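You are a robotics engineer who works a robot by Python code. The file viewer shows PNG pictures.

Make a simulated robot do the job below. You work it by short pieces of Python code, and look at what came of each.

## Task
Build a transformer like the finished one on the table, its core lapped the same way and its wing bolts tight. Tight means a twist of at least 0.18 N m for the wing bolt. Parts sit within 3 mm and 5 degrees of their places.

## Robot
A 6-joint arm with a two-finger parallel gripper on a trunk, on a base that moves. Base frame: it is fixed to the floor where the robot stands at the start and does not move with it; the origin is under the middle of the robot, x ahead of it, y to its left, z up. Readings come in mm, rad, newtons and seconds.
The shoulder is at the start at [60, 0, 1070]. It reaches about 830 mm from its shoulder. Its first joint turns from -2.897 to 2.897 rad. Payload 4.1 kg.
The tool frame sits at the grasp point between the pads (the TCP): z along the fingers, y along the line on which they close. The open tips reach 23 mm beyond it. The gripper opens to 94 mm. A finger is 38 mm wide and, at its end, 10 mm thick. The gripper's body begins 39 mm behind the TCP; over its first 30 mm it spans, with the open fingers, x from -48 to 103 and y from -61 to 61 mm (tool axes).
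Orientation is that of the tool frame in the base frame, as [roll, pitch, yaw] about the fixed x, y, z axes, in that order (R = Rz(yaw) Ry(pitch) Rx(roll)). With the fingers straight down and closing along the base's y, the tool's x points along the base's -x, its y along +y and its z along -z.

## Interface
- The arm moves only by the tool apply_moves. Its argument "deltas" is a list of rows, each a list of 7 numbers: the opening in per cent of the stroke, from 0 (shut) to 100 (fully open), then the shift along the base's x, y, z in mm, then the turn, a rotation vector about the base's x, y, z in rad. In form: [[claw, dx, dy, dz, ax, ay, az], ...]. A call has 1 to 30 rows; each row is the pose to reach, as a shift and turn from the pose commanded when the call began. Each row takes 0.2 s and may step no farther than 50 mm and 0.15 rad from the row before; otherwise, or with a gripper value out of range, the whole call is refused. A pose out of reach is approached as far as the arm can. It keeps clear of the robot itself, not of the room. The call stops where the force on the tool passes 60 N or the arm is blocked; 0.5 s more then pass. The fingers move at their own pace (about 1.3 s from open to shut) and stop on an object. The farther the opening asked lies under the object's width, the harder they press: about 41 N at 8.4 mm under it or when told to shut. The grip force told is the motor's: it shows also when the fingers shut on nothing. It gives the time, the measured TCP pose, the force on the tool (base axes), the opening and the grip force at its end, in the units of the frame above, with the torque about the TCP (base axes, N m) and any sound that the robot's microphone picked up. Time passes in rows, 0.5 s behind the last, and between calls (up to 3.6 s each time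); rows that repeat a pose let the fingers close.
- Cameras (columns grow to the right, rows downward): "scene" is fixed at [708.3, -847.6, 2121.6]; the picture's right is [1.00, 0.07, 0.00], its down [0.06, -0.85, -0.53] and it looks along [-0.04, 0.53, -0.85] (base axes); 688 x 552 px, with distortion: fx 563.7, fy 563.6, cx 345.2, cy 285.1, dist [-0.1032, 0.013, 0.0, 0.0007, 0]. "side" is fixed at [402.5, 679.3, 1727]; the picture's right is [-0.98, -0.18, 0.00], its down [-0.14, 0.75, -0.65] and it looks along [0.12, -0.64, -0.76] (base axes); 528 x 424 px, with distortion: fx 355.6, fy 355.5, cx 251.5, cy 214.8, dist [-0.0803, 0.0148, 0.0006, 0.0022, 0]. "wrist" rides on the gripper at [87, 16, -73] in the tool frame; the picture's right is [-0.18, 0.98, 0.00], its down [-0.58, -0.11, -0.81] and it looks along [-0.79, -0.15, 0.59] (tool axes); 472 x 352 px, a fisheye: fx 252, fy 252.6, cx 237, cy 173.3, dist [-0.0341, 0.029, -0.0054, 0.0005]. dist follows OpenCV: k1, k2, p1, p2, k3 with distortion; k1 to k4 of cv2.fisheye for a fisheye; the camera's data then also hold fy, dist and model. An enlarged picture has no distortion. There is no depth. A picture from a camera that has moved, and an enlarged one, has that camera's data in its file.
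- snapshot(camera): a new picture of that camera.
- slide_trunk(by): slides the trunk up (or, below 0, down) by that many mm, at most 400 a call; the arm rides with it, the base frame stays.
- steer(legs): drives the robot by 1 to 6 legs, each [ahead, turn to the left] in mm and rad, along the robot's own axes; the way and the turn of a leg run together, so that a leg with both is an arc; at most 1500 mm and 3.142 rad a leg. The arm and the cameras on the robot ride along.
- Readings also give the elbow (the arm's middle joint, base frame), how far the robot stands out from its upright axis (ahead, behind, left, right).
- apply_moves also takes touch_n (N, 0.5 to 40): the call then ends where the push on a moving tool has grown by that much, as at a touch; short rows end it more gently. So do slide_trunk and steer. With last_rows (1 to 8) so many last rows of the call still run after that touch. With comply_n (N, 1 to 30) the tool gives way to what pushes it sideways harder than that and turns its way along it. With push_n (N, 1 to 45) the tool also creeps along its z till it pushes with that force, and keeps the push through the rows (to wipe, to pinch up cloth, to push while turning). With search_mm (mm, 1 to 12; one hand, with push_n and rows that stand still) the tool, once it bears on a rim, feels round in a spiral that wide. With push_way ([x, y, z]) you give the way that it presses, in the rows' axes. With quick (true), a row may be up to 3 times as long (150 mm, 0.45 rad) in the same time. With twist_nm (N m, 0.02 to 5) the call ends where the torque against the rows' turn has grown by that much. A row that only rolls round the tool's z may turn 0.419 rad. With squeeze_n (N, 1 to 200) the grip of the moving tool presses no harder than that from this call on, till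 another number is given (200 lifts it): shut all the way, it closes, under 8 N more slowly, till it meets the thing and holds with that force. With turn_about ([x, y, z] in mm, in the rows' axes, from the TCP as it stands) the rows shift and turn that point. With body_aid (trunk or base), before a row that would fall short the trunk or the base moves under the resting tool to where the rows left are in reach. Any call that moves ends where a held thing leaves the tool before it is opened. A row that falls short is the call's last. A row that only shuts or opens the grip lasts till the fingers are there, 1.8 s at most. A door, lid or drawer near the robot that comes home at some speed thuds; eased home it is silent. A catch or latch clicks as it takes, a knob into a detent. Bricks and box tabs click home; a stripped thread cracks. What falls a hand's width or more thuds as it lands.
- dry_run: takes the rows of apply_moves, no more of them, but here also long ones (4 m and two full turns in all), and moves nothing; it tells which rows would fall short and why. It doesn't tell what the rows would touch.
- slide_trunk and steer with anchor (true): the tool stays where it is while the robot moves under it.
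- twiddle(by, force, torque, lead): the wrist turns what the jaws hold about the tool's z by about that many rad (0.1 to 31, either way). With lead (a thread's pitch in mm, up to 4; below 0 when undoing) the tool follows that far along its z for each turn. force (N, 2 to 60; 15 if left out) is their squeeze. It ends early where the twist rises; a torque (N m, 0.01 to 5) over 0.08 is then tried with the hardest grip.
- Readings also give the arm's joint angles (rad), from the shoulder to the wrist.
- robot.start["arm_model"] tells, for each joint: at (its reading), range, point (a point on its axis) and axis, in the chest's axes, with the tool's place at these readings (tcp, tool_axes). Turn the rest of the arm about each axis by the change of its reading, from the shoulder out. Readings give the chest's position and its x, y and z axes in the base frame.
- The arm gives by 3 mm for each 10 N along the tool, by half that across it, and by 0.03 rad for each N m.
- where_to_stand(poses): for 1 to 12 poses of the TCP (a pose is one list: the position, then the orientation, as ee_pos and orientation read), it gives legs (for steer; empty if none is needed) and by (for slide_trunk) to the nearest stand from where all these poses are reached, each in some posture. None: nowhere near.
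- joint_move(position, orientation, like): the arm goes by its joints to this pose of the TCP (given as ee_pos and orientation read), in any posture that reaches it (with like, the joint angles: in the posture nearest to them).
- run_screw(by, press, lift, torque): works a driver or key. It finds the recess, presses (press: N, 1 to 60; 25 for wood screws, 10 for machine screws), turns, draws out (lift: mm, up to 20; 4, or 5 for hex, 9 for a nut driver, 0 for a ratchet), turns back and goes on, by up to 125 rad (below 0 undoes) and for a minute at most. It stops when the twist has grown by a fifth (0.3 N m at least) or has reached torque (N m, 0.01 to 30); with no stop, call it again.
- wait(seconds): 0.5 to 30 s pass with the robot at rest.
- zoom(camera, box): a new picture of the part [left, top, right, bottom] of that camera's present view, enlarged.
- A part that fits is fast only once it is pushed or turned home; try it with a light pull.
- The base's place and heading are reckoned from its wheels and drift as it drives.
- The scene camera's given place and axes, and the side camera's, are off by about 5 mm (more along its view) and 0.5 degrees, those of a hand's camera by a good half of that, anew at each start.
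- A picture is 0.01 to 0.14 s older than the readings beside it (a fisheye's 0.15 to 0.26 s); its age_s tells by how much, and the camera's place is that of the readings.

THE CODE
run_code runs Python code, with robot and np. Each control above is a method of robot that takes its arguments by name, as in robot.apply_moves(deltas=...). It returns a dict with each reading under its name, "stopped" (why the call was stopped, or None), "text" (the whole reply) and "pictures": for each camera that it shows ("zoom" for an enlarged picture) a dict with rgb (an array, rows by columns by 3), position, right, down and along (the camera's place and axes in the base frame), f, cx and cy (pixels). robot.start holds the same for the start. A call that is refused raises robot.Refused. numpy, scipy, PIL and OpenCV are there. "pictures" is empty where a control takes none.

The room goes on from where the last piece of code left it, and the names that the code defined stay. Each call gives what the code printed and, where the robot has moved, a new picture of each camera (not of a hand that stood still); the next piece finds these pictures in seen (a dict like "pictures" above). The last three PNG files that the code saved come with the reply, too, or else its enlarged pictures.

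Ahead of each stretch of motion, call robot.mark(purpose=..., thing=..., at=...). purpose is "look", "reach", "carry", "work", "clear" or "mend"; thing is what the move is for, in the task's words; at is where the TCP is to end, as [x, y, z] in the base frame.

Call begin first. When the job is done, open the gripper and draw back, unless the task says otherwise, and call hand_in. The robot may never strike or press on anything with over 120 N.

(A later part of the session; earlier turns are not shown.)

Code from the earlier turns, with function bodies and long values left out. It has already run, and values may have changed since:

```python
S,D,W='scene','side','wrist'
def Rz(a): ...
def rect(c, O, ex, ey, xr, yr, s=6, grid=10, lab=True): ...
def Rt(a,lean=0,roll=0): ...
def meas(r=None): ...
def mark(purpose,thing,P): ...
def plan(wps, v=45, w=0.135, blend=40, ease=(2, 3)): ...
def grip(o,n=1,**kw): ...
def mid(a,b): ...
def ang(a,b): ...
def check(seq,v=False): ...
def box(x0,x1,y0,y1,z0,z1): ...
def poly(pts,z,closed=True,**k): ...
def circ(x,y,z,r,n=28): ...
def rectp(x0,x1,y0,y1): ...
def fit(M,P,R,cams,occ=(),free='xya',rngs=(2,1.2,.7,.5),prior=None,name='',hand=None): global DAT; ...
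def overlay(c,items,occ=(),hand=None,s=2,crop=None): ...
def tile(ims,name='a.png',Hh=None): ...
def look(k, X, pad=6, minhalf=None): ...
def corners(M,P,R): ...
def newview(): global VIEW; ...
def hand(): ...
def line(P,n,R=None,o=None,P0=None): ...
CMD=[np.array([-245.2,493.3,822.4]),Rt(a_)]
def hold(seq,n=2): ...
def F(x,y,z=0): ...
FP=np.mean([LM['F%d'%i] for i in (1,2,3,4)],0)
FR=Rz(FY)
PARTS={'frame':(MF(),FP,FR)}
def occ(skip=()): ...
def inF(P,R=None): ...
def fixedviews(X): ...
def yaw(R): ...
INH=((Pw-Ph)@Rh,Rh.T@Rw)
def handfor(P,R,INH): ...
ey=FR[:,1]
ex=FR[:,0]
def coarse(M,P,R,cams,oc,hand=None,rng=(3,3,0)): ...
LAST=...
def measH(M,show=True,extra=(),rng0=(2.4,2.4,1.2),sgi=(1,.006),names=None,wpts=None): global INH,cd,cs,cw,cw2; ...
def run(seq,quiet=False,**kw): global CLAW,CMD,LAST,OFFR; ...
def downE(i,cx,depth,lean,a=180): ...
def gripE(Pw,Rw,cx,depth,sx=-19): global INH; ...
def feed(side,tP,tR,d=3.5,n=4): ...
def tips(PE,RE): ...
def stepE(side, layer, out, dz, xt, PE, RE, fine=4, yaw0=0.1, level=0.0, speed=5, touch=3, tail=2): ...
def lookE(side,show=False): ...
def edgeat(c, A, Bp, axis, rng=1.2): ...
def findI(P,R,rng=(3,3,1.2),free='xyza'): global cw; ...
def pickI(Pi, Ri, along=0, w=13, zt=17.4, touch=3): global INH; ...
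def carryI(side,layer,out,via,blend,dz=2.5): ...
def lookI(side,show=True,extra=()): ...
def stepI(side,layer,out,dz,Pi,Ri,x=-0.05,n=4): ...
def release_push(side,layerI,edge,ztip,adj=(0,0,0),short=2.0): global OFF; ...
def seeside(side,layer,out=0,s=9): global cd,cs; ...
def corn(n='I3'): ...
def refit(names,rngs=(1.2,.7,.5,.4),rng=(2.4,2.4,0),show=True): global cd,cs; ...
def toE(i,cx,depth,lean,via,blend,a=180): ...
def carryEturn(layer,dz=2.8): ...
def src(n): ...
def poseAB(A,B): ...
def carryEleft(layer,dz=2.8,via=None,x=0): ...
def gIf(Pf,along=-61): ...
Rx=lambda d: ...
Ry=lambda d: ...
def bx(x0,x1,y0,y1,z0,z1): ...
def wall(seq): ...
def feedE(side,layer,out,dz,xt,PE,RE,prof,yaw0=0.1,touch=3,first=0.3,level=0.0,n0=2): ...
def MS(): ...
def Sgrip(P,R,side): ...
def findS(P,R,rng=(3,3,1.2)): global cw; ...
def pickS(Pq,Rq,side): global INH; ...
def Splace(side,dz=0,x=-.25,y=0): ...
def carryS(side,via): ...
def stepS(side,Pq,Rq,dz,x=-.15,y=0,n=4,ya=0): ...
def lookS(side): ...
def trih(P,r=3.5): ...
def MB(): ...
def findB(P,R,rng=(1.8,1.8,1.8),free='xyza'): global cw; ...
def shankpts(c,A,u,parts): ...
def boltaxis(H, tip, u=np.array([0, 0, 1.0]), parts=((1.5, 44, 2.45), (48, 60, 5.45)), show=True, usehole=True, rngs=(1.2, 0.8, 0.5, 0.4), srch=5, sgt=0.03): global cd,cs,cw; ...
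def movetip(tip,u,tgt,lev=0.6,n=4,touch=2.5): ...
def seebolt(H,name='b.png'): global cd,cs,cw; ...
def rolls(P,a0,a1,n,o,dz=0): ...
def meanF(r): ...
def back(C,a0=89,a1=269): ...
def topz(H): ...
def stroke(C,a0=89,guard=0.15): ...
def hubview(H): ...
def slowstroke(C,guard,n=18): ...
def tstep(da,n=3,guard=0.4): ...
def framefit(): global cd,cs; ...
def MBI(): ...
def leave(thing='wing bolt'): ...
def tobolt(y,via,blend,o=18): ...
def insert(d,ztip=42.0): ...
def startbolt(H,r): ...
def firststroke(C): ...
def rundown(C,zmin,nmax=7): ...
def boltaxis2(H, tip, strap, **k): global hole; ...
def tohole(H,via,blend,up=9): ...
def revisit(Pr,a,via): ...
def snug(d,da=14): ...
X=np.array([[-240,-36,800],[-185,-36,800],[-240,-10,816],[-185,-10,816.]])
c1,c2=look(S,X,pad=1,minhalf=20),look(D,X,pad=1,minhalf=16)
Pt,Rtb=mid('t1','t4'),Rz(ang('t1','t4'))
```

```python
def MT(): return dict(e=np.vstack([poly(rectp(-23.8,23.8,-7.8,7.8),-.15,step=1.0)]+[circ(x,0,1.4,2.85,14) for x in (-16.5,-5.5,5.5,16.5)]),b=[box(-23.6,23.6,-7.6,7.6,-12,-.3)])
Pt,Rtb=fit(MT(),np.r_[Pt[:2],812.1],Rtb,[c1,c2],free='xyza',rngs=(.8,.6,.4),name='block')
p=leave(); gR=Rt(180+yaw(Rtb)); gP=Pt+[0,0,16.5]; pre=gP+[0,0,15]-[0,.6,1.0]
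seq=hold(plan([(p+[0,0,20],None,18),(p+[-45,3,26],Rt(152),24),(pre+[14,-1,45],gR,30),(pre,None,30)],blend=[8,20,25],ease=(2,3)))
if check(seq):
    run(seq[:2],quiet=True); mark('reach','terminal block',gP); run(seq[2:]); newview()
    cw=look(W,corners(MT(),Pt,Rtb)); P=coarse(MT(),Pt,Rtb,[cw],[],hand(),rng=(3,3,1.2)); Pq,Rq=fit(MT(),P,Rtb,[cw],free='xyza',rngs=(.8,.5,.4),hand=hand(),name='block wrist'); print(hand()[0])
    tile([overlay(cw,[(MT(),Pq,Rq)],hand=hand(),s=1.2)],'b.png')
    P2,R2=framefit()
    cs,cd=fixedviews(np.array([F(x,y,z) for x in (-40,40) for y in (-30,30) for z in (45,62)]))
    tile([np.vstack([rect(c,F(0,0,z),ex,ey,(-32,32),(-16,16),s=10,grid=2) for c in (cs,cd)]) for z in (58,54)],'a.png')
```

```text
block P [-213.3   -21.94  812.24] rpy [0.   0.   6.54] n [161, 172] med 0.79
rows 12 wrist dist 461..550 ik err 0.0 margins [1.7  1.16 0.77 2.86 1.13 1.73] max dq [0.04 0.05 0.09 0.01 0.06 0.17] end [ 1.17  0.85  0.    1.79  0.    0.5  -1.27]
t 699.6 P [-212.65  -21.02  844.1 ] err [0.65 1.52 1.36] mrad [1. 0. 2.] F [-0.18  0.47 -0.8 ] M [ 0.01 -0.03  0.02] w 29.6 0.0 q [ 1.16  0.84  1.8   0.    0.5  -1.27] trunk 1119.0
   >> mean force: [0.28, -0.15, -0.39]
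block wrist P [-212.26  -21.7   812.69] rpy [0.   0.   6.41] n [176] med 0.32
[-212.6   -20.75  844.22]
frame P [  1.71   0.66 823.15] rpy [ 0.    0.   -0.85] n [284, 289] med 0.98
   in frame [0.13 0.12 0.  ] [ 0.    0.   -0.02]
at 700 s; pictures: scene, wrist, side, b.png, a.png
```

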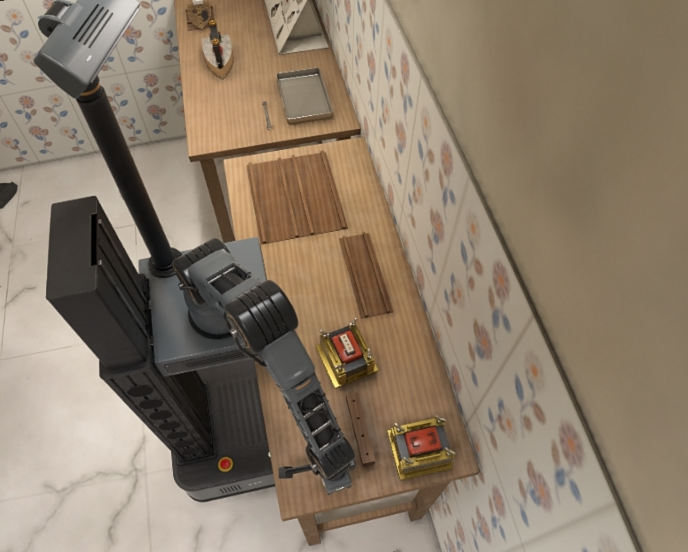

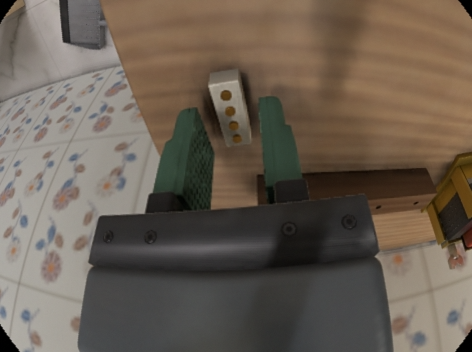

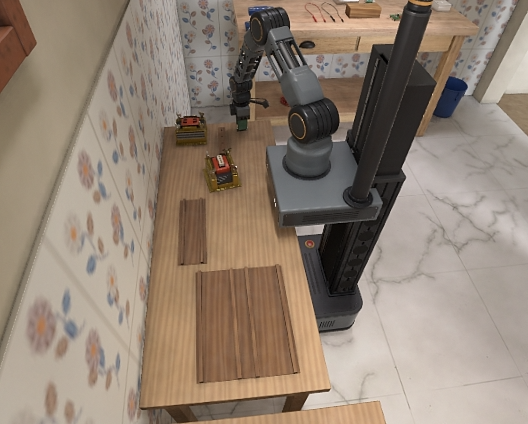

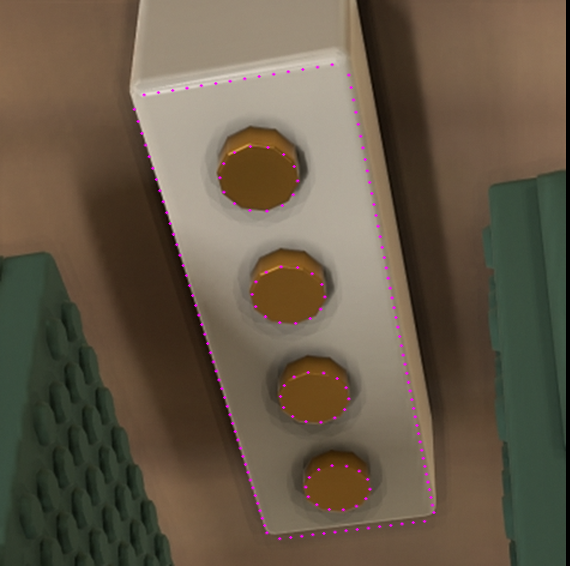

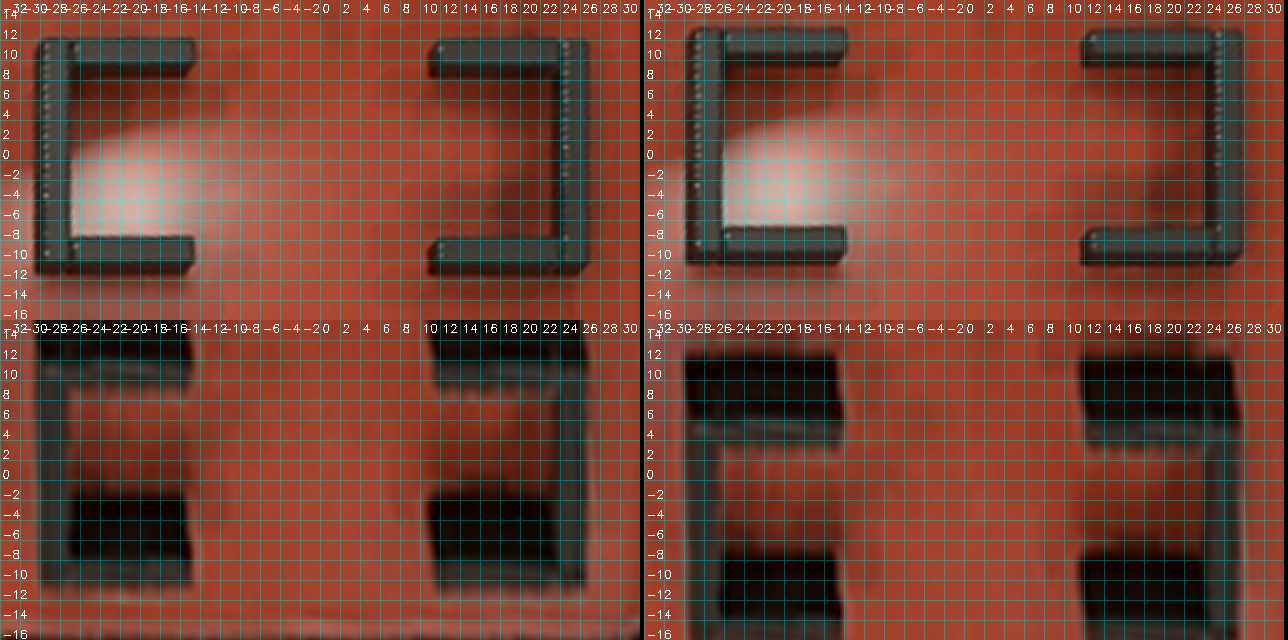

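```python
Sc=mid('ts1','ts4'); Sa=ang('ts1','ts4'); print(Sc,Sa)
X=np.array([[x,y,z] for x in (-65,65) for y in (-60,60) for z in (-23,72)])@Rz(Sa).T+np.r_[Sc[:2],823.15]
ss,sd=fixedviews(X)
Psf=np.r_[Sc[:2],823.15]; Rsf=Rz(Sa)
inner=[(Psf,Rsf,[box(-57,57,-47.7,47.7,0,39.8),box(-37,37,-28,28,30,54)])]
Psf=coarse(PARTS['frame'][0],Psf,Rsf,[ss,sd],inner,None,rng=(2,2,0))
Psf,Rsf=fit(PARTS['frame'][0],Psf,Rsf,[ss,sd],inner,free='xyza',rngs=(1.2,.8,.5),name='sample frame')
its=[]
Pst,Rst=fit(MT(),np.r_[Sc[:2],890.9],Rsf,[ss,sd],free='xyza',rngs=(1.2,.8,.5),name='sample block'); print((Pst-Psf)@Rsf); its.append((MT(),Pst,Rst))
Mc=PARTS['coil'][0]; inner=[(Psf,Rsf,[box(-57,57,29,47.7,0,39.8),box(-57,57,-47.7,-29,0,39.8),box(-57,57,-29,29,0,36),box(-28,28,36,40,39,54),box(-28,28,-40,-36,39,54)])]
Psc,Rsc=fit(Mc,Psf+[0,0,55.3],Rsf,[ss,sd],inner,free='xyza',rngs=(1.5,1,.6),name='sample coil'); print((Psc-Psf)@Rsf); its.append((Mc,Psc,Rsc))
for s in (1,-1):
    P,R=fit(MS(),Psf+Rsf@[0,s*38.3,39.8],Rsf,[ss,sd],[(Psf,Rsf,[box(-37,37,-28,28,30,55)])],free='xyza',rngs=(1.2,.8,.5),name='sample strap'); print((P-Psf)@Rsf); its.append((MS(),P,R))
cs,cd=fixedviews(np.vstack([corners(*PARTS['frame']),F(0,0,72)]))
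P,R=fit(Mc,PARTS['coil'][1],PARTS['coil'][2],[cs,cd],occ(['coil']),free='xyza',rngs=(1.5,1,.6),name='my coil'); print(*inF(P,R))
tile([overlay(ss,its,inner,s=1.3),overlay(sd,its,inner,s=1.6)],'a.png'); tile([cs['rgb'],cd['rgb']],'b.png')
```

```text
[-114.09  269.06  892.36] 100.84596344325088
sample frame P [-114.19  269.29  823.16] rpy [  0.     0.   100.95] n [291, 348] med 0.88
sample block P [-114.06  269.02  890.97] rpy [  0.     0.   100.96] n [176, 174] med 0.78
[-0.29 -0.08 67.81]
sample coil P [-113.98  269.54  878.22] rpy [  0.     0.   100.97] n [139, 133] med 0.93
[ 0.2  -0.26 55.05]
sample strap P [-151.76  261.88  863.71] rpy [  0.     0.   100.93] n [198, 146] med 0.54
[-0.14 38.29 40.54]
sample strap P [-76.29 276.22 863.87] rpy [  0.     0.   100.79] n [146, 197] med 0.56
[ -0.4  -38.52  40.71]
my coil P [  1.05   1.25 877.81] rpy [ 0.    0.   -1.04] n [162, 128] med 0.61
[-0.53  0.7  54.65] [ 0.    0.   -0.21]
at 700 s; pictures: a.png, b.png
```

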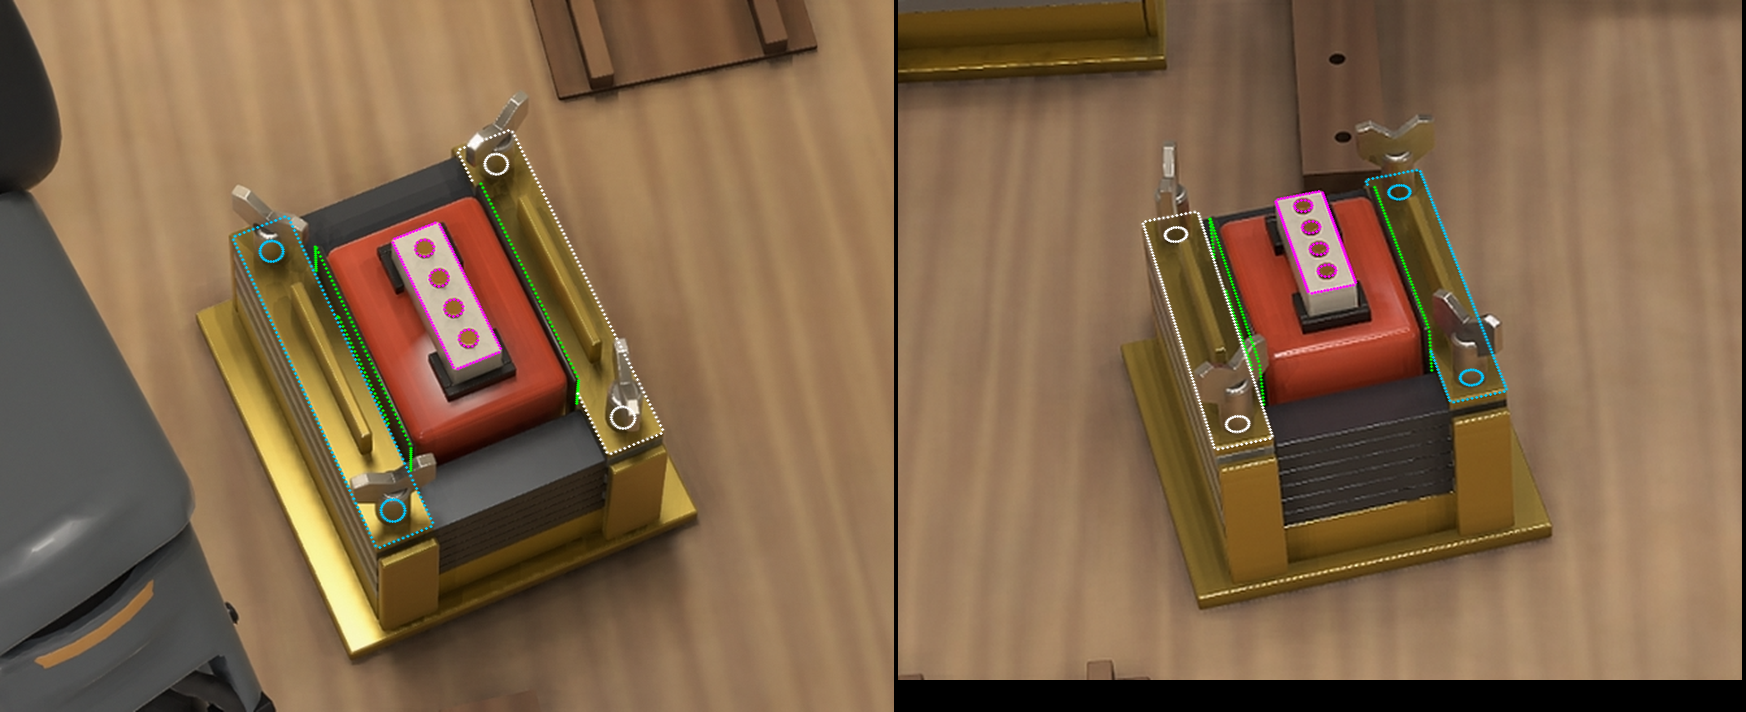

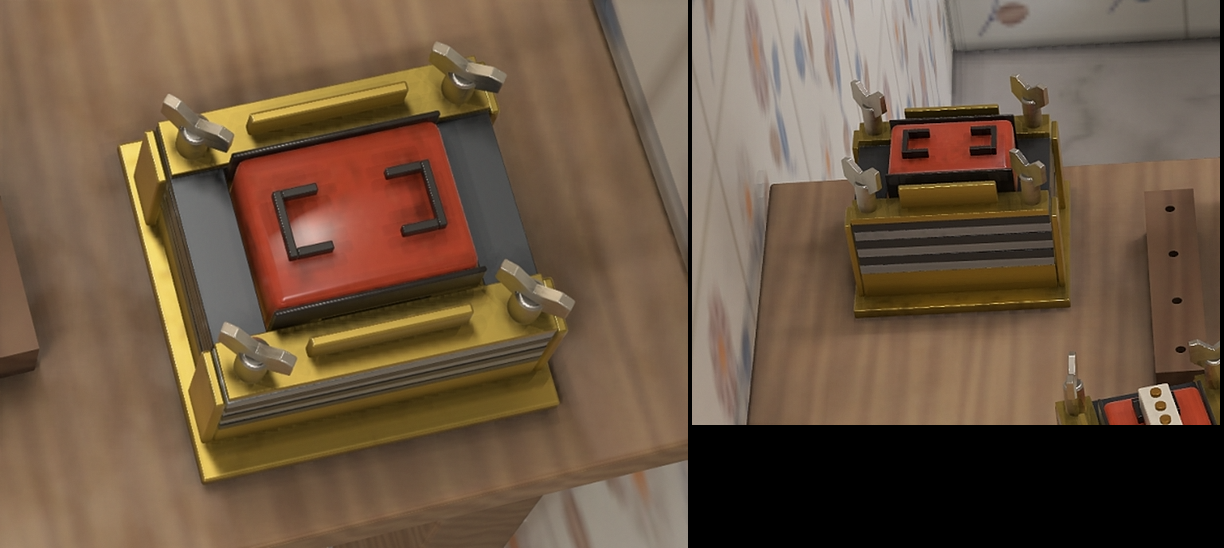

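```python
PARTS['coil']=(Mc,P,R)
pickI(Pq,Rq@Rz(180),w=10.5,zt=16.5); print(LAST['width'])
Pd,Rd=F(-.45,.9,67.0+7.5),FR@Rz(179.8); tP,tR=handfor(Pd,Rd,INH); tP=tP-[.8,.8,1.2]; p=CMD[0].copy()
seq=hold(plan([(p+[0,0,30],None,None),([-190,-16,935],None,None),(tP+[-10,0,26],tR,None),(tP,None,None)],blend=[12,45,14],ease=(2,4)))
if 13<LAST['width']<17 and check(seq):
    mark('carry','terminal block',tP-[0,0,7]); run(seq); newview()
    Pq,Rq=measH(MT(),sgi=(.6,.005),wpts=[F(-60,50,36),F(-60,-50,36),F(0,50,50),F(0,-50,50)],names=['frame','S1','S2','coil'])
```

```text
t 701.5 P [-211.79  -21.68  828.9 ] err [1.17 1.81 1.19] mrad [4. 0. 6.] F [-0.62 -0.34  0.8 ] M [0.04 0.02 0.02] w 15.1 20.8 q [ 1.16  0.89  1.78  0.    0.48 -1.27] trunk 1119.0
   >> mean force: [-0.06, -0.16, 0.29]
15.1
rows 12 wrist dist 456..556 ik err 0.0 margins [1.7  1.13 0.75 2.86 1.11 1.74] max dq [0.08 0.09 0.11 0.   0.09 0.11] end [ 0.79  0.93  0.    1.33  0.    0.88 -0.76]
t 704.0 P [  1.52   2.13 915.1 ] err [1.18 1.49 2.15] mrad [-3. -2.  1.] F [ 0.26 -0.91  0.6 ] M [-0.01 -0.01 -0.01] w 15.0 20.2 q [ 0.78  0.93  1.33  0.    0.88 -0.76] trunk 1119.0
   >> mean force: [0.52, 0.18, -0.07]
hand-cmd [2.88 0.6  1.8 ] [-1. -2.  2.] corr [ 0.82 -0.59 -0.64] [0. 1. 1.] inhand [-0.15 -0.04  0.11] [-0. -0.  0.] n [74, 66, 449, 23, 24] med 0.64
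   in frame [ 0.91  0.66 74.99] [  0.05   0.12 179.9 ] INH [ 0.75 -0.05 16.61]
at 704 s; pictures: scene, wrist, side, a.png
```

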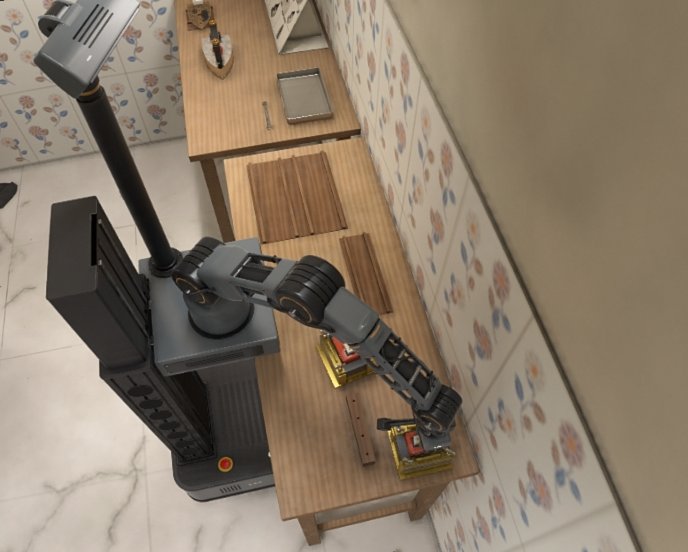

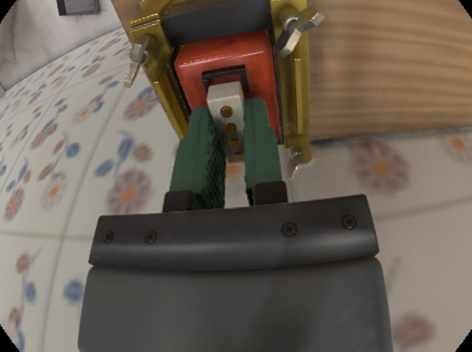

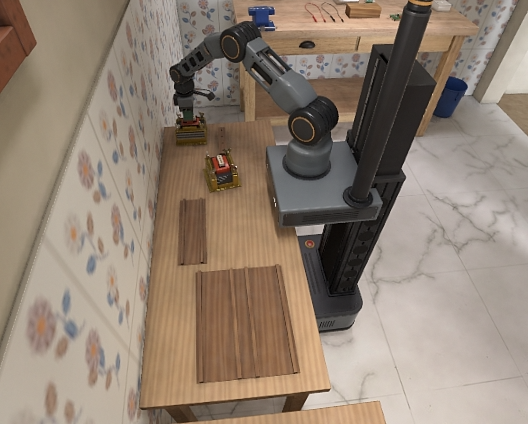

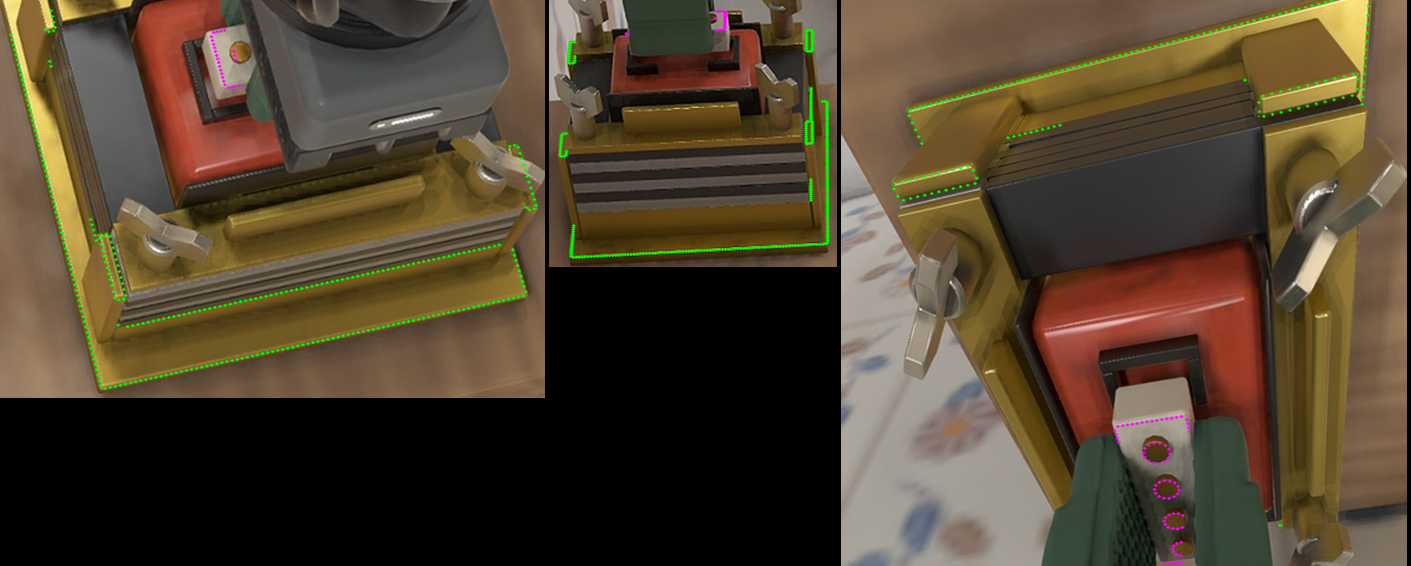

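```python
def seeblock(z,name='b.png'):
    global cs,cd,cw
    X=np.array([F(x,y,z_) for x in (-32,32) for y in (-14,14) for z_ in (52,z+3)])
    cs,cd,cw=look(S,X,pad=1,minhalf=20),look(D,X,pad=1,minhalf=16),look(W,X)
    a=np.vstack([rect(cs,F(0,0,zz),ex,ey,(-32,-6),(-14,14),s=12,grid=2) for zz in (z,58.4)])
    b=np.vstack([rect(cd,F(0,yy,0),ex,[0,0,1],(-32,32),(50,78),s=12,grid=2) for yy in (8.7,12)])
    c=np.vstack([rect(cw,F(0,0,zz),ex,ey,(-32,-6),(-14,14),s=12,grid=2) for zz in (z-12,58.4)])
    tile([a,b,c],name)
seeblock(75)
```

```text
at 704 s; pictures: b.png
```

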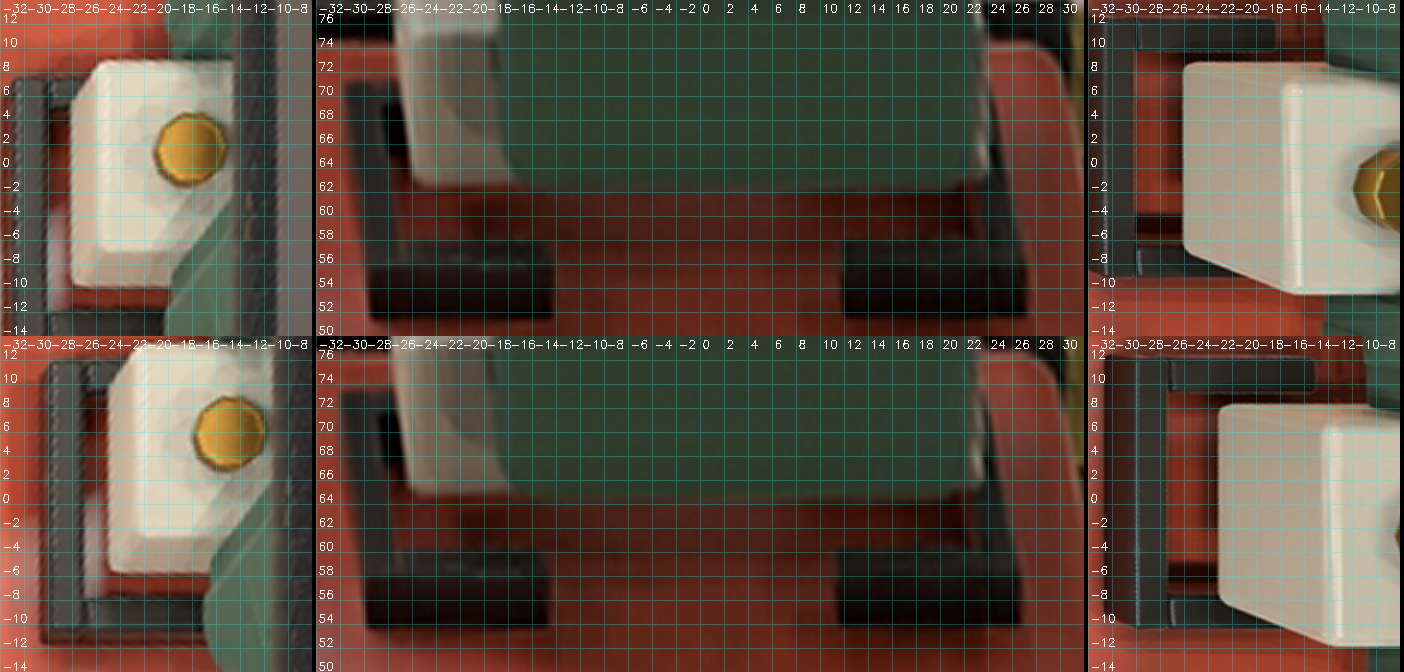

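```python
p=CMD[0]+FR@[-.75,-.35,-1.5]
r=run(line(p,2)+line(p+[0,0,-8],8,P0=p),touch_n=2.5); newview(); print('hand',inF(hand()[0]))
seeblock(hand()[0][2]-FP[2]-16.6)
```

```text
t 706.2 P [  0.16   0.65 910.8 ] err [0.57 0.34 2.15] mrad [-1. -2.  1.] F [0.47 0.18 1.2 ] M [-0.01 -0.01 -0.03] w 15.0 20.6 q [ 0.79  0.94  1.33  0.    0.87 -0.76] trunk 1118.9
   >> stopped in row 9: the force on the tool changed by as much as was asked; the commanded pose now lies on the row's line, as far along as the tool got
STOPPED, cmd [ -0.42   0.31 908.65]
hand [-0.55  0.36 86.93]
at 706 s; pictures: scene, wrist, side, b.png
```

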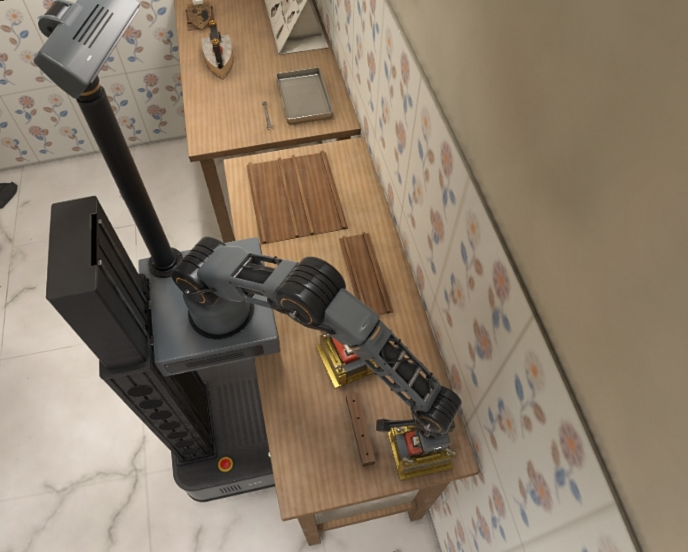

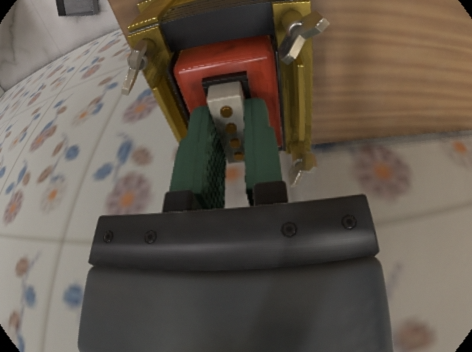

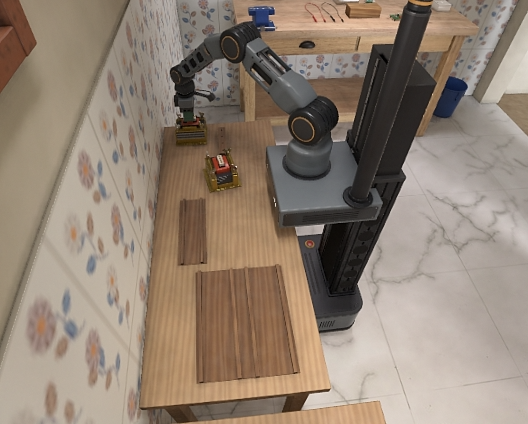

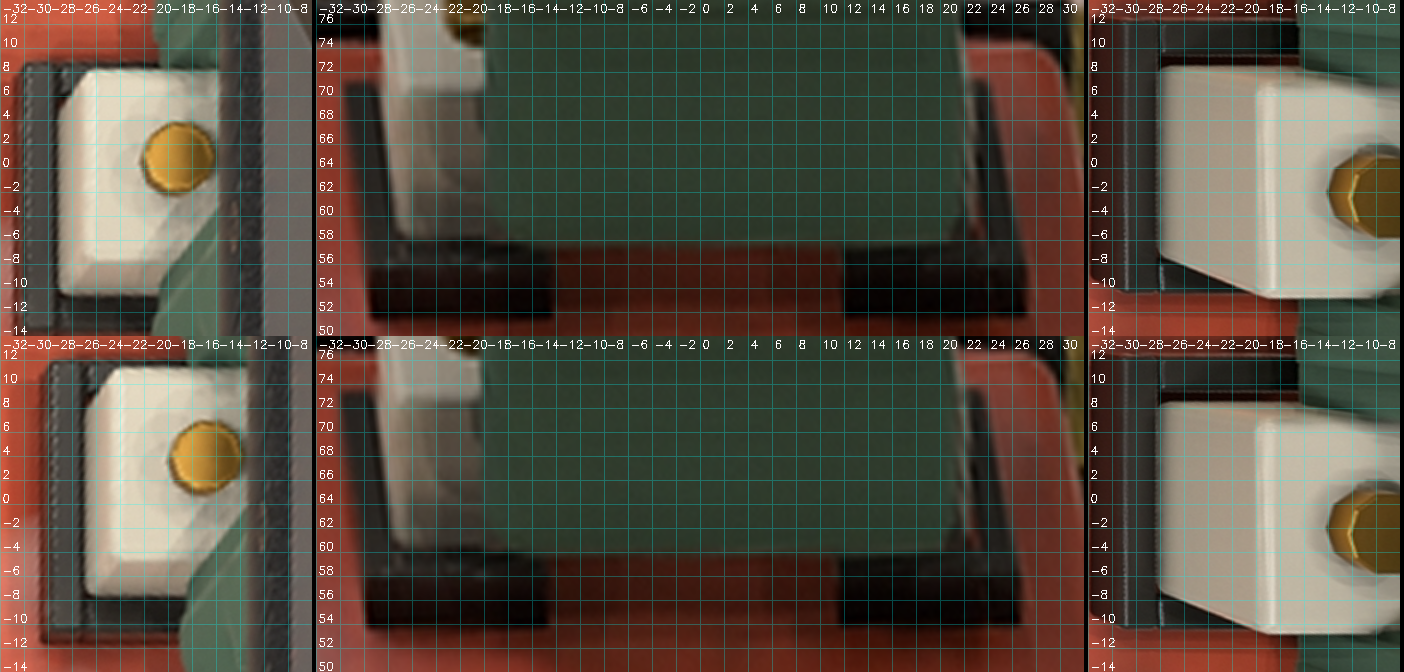

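```python
p=CMD[0]+FR@[.45,.35,.4]
r=run(line(p,2)+line(p+[0,0,-5.5],7,P0=p),touch_n=3); newview(); print('hand',inF(hand()[0]))
seeblock(hand()[0][2]-FP[2]-16.6)
```

```text
t 708.6 P [  1.54   1.5  905.7 ] err [1.51 0.85 2.15] mrad [-1. -2.  1.] F [ 1.13 -1.15 -1.1 ] M [-0.03  0.05  0.02] w 15.0 20.6 q [ 0.79  0.95  1.33  0.    0.87 -0.76] trunk 1118.9
   >> heard: snap
   >> stopped in row 9: the force on the tool changed by as much as was asked; the commanded pose now lies on the row's line, as far along as the tool got
STOPPED, cmd [  0.04   0.65 903.55]
hand [ 0.46  1.1  83.34]
at 709 s; pictures: scene, wrist, side, b.png
```

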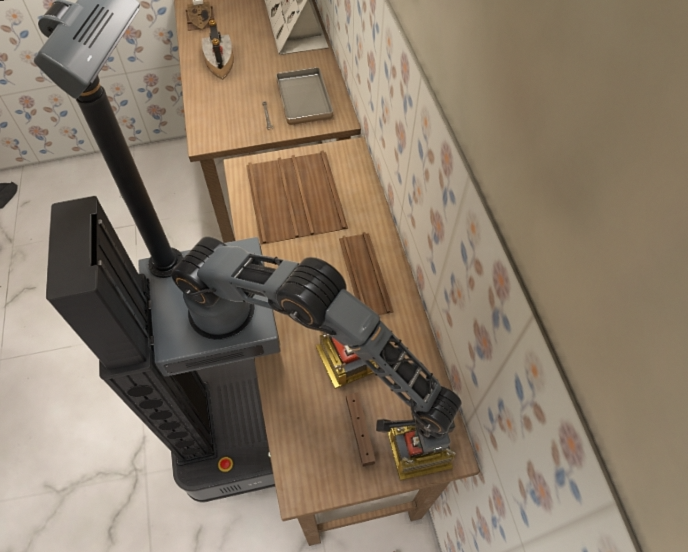

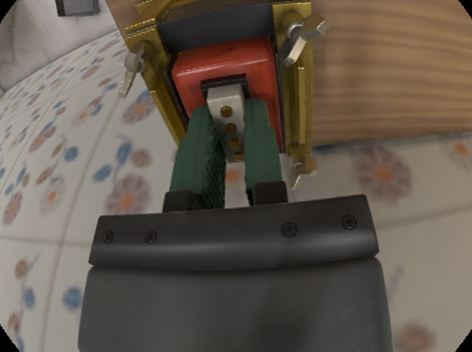

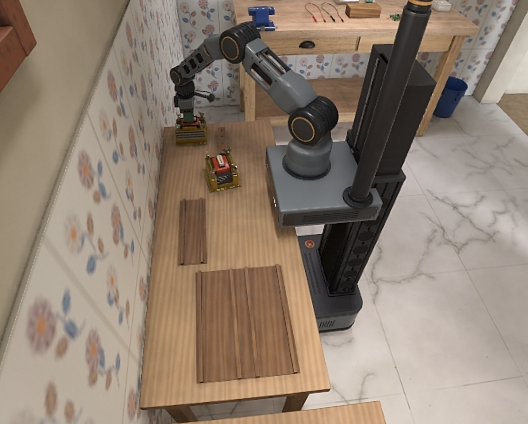

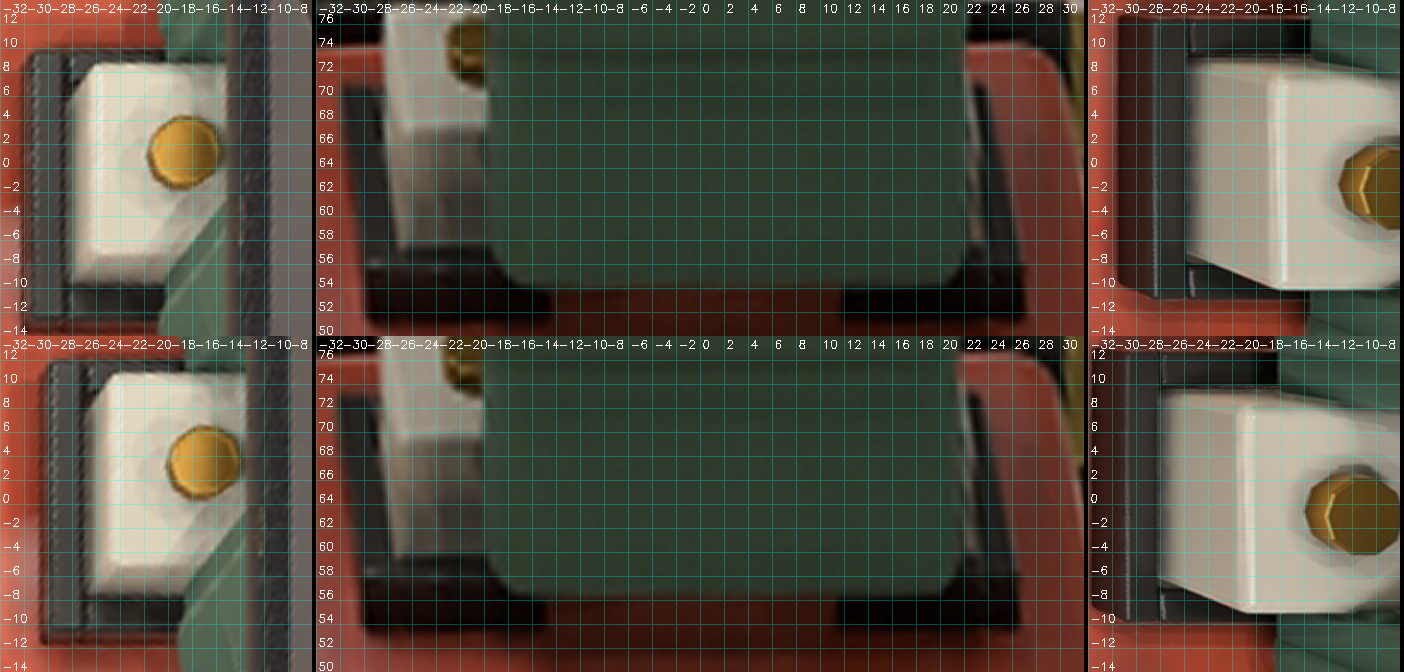

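```python
mark('work','terminal block',CMD[0])
r=run(line(CMD[0]+[0,0,-3.2],4),touch_n=8); z0=meas(r)[0][2]
r=run(line(CMD[0]+[0,0,5],7),touch_n=6 if r['contact_force'][2]>3 else 4); newview(); print('hand',inF(hand()[0]))
seeblock(67.3)
```

```text
t 709.5 P [  1.54   1.5  905.7 ] err [1.51 0.85 5.35] mrad [-1. -2.  1.] F [2.61 0.4  4.6 ] M [ 0.07  0.05 -0.04] w 15.0 20.0 q [ 0.79  0.95  1.32  0.    0.87 -0.76] trunk 1119.1
t 711.6 P [  1.47   1.63 905.8 ] err [1.44 0.98 3.43] mrad [-3. -2.  1.] F [ 3.2  -4.45 -2.5 ] M [-0.05  0.05  0.  ] w 15.0 20.3 q [ 0.78  0.94  1.33  0.    0.87 -0.76] trunk 1119.0
   >> stopped in row 7: the force on the tool changed by as much as was asked; the commanded pose now lies on the row's line, as far along as the tool got
STOPPED, cmd [  0.04   0.65 902.37]
hand [ 0.38  1.23 83.42]
at 712 s; pictures: scene, wrist, side, b.png
```

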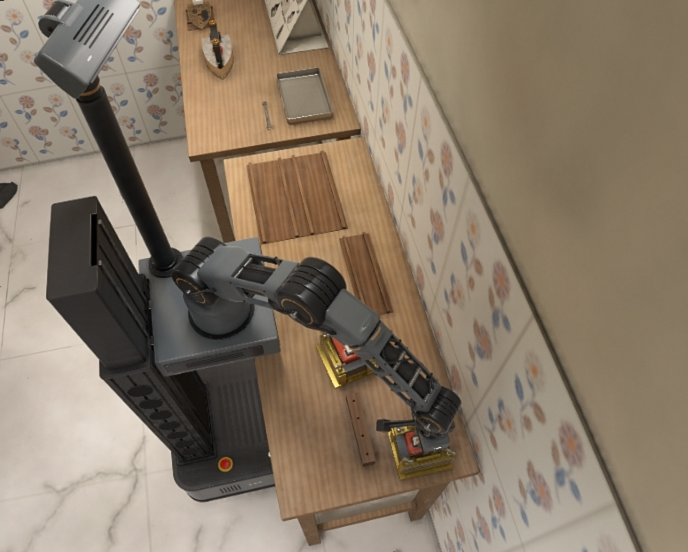

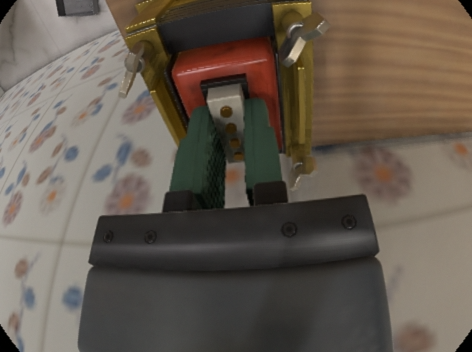

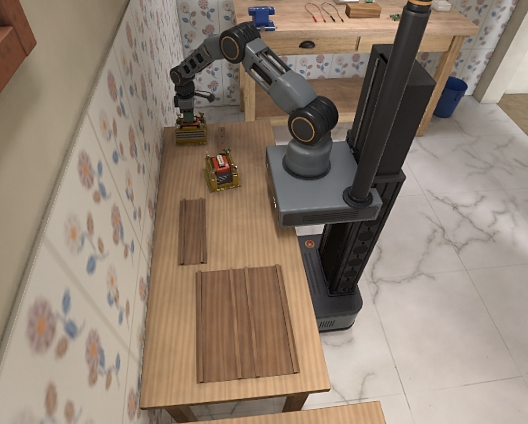

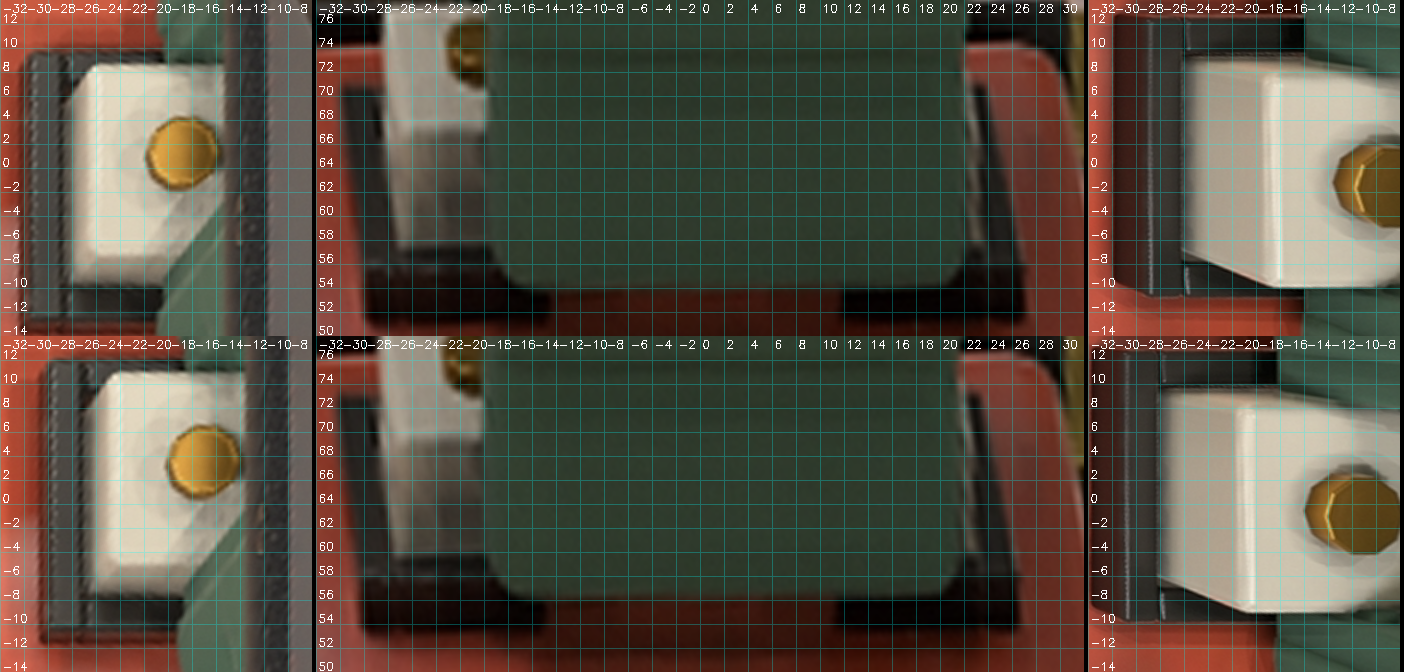

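```python
P0=CMD[0].copy(); R0=CMD[1].copy()
seq=plan([(P0+[0,0,75],R0,26),((-150,20,1030),R0,100)],v=38,blend=25,ease=(3,3))
ok=check(seq); print(ok, wall(seq))
for P,R,o in seq: print(np.round(P,1),round(o))
if ok and wall(seq)<125:
    mark('clear','terminal block',(-150,20,1030))
    r=grip(26)
    if not r['stopped']:
        r=run(seq)
    print(r['text'])
```

```text
rows 10 wrist dist 452..556 ik err 0.0 margins [1.87 1.13 0.73 2.86 1.03 2.04] max dq [0.04 0.09 0.12 0.   0.04 0.04] end [ 1.    0.41  0.    1.84  0.    0.89 -0.97]
True 48.38942912318179
[  0.    0.7 910.6] 12
[  0.    0.7 926.9] 16
[  0.    0.7 951.5] 21
[-12.7   2.3 980.1] 32
[-42.7   6.2 992.4] 47
[ -73.3   10.1 1003.1] 62
[-104.    14.1 1013.9] 77
[-127.    17.  1021.9] 89
[-142.3   19.  1027.3] 96
[-150.   20. 1030.] 100
t 712.8 P [  1.54   1.5  905.6 ] err [1.51 0.85 3.23] mrad [-1. -2.  1.] F [ 0.44  0.08 -0.3 ] M [-0.01  0.    0.04] w 25.8 0.1 q [ 0.79  0.95  1.32  0.    0.87 -0.76] trunk 1119.0
   >> mean force: [-0.19, -0.16, -0.16]
t 715.1 P [-149.55   21.92 1034.9 ] err [0.45 1.92 4.9 ] mrad [ 4. -3.  2.] F [-0.23 -0.45 -0.1 ] M [-0.03 -0.03  0.01] w 94.1 0.1 q [ 0.99  0.41  1.84  0.01  0.9  -0.97] trunk 1119.0
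   >> heard: pop
time_s: 715.1
ee_pos: [716.4, -495.2, 1034.9]
orientation: [3.138, 0.003, -2.88]
contact_force: [-0.1, -0.5, -0.1]
torque: [-0.02, -0.04, 0.01]
width: 94.1
grasp_force: 0.1
joint angles: [0.993, 0.405, 0.0, 1.836, 0.007, 0.899, -0.97]
elbow: [497.8, -311.6, 1392.6]
joints allow a turn about the tool's z of: [3.84, -1.92]
trunk travel left (down, up): [-550.0, 40.0]
robot x, y, heading: [321.4, -227.1, 0.289]
stands out: [356.0, 261.0, 270.0, 432.0]
chest position: [321.1, -225.9, 1119.0]
chest axes: [[0.9586, 0.2847, 0.0001], [-0.2847, 0.9586, 0.0], [-0.0001, -0.0001, 1.0]]
heard: pop
at 715 s; pictures: scene, wrist, side
```

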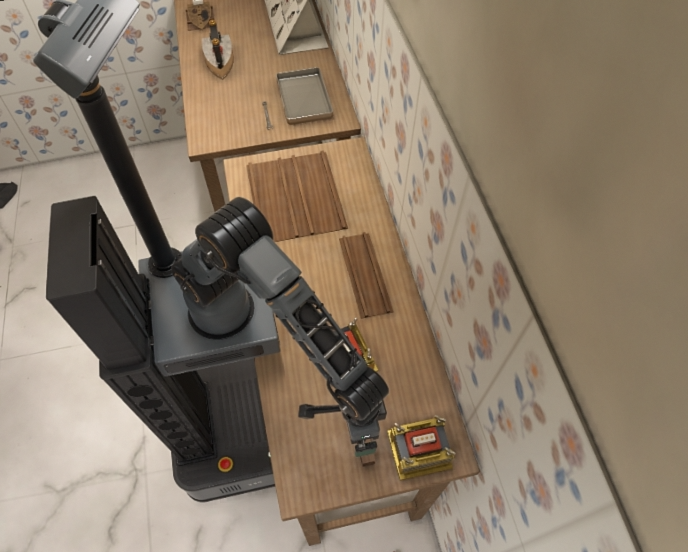

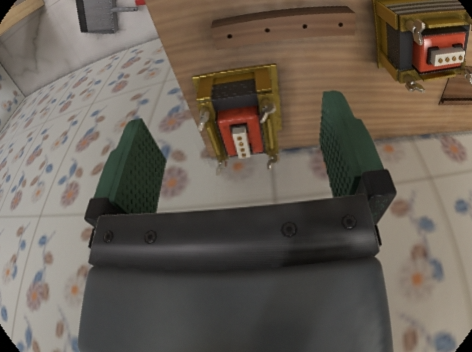

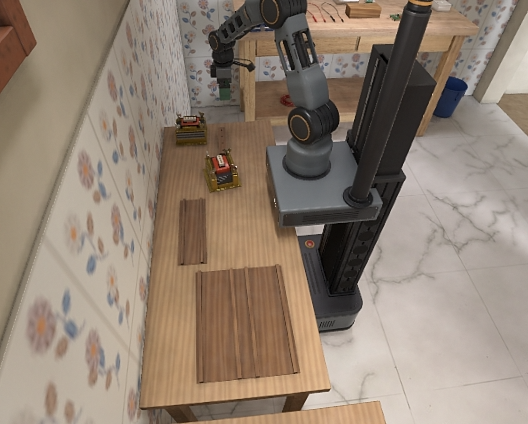

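```python
z1=robot.zoom(camera='wrist',box=[185,60,300,180])
z2=robot.zoom(camera='scene',box=[380,405,470,485])
z3=robot.zoom(camera='side',box=[160,100,250,200])
```

```text
at 715 s; pictures: 1362_zoom.png, 1363_zoom.png, 1364_zoom.png
```

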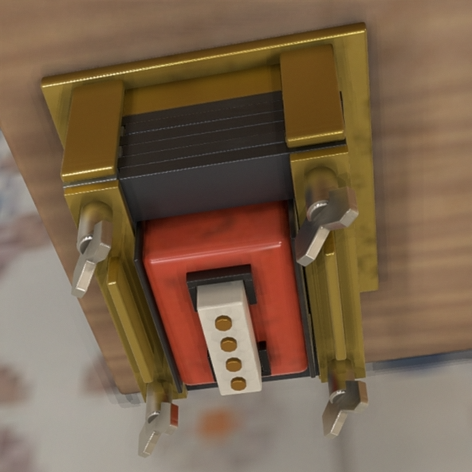

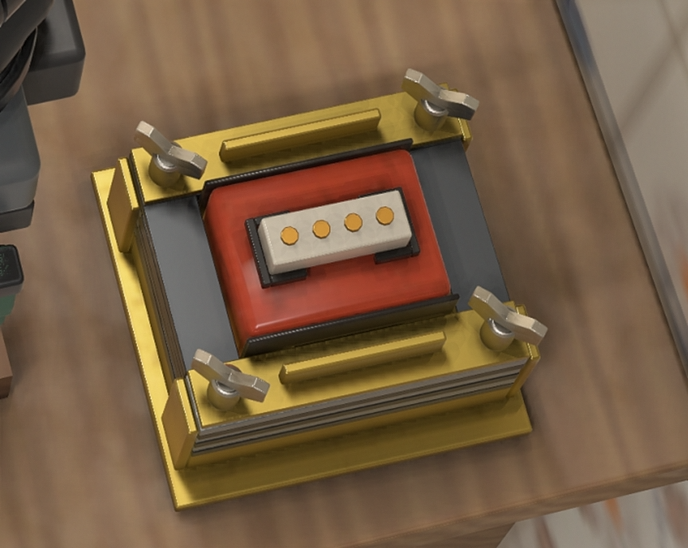

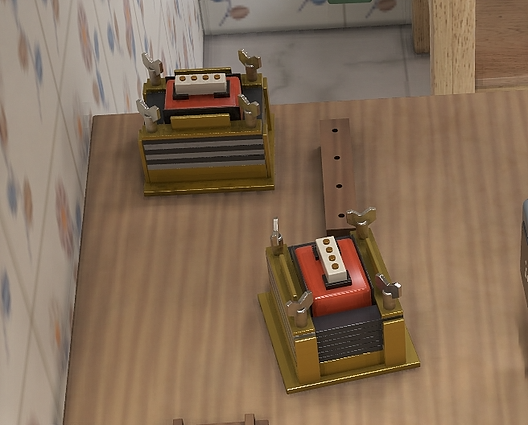

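```python
print({k:(np.round(v[1],2)) for k,v in PARTS.items()})
newview()
seeblock(67.8)
```

```text
{'frame': array([  1.58,   0.54, 823.15]), 'I1': array([  2.33,  39.23, 829.05]), 'coil': array([  1.05,   1.25, 877.81]), 'E1': array([  1.07, -37.71, 829.08]), 'I2': array([  0.97, -37.75, 835.15]), 'E2': array([  1.83,  38.59, 835.21]), 'I3': array([  1.93,  39.09, 841.15]), 'E3': array([  1.02, -38.06, 841.25]), 'I4': array([  0.74, -37.66, 847.25]), 'E4': array([  1.83,  39.24, 847.25]), 'I5': array([  1.78,  39.07, 853.25]), 'E5': array([  0.87, -38.05, 853.3 ]), 'I6': array([  0.69, -37.75, 859.3 ]), 'E6': array([  2.01,  38.59, 859.3 ]), 'S1': array([  2.38,  39.48, 862.95]), 'S2': array([  1.12, -37.42, 863.  ])}
at 715 s; pictures: b.png
```

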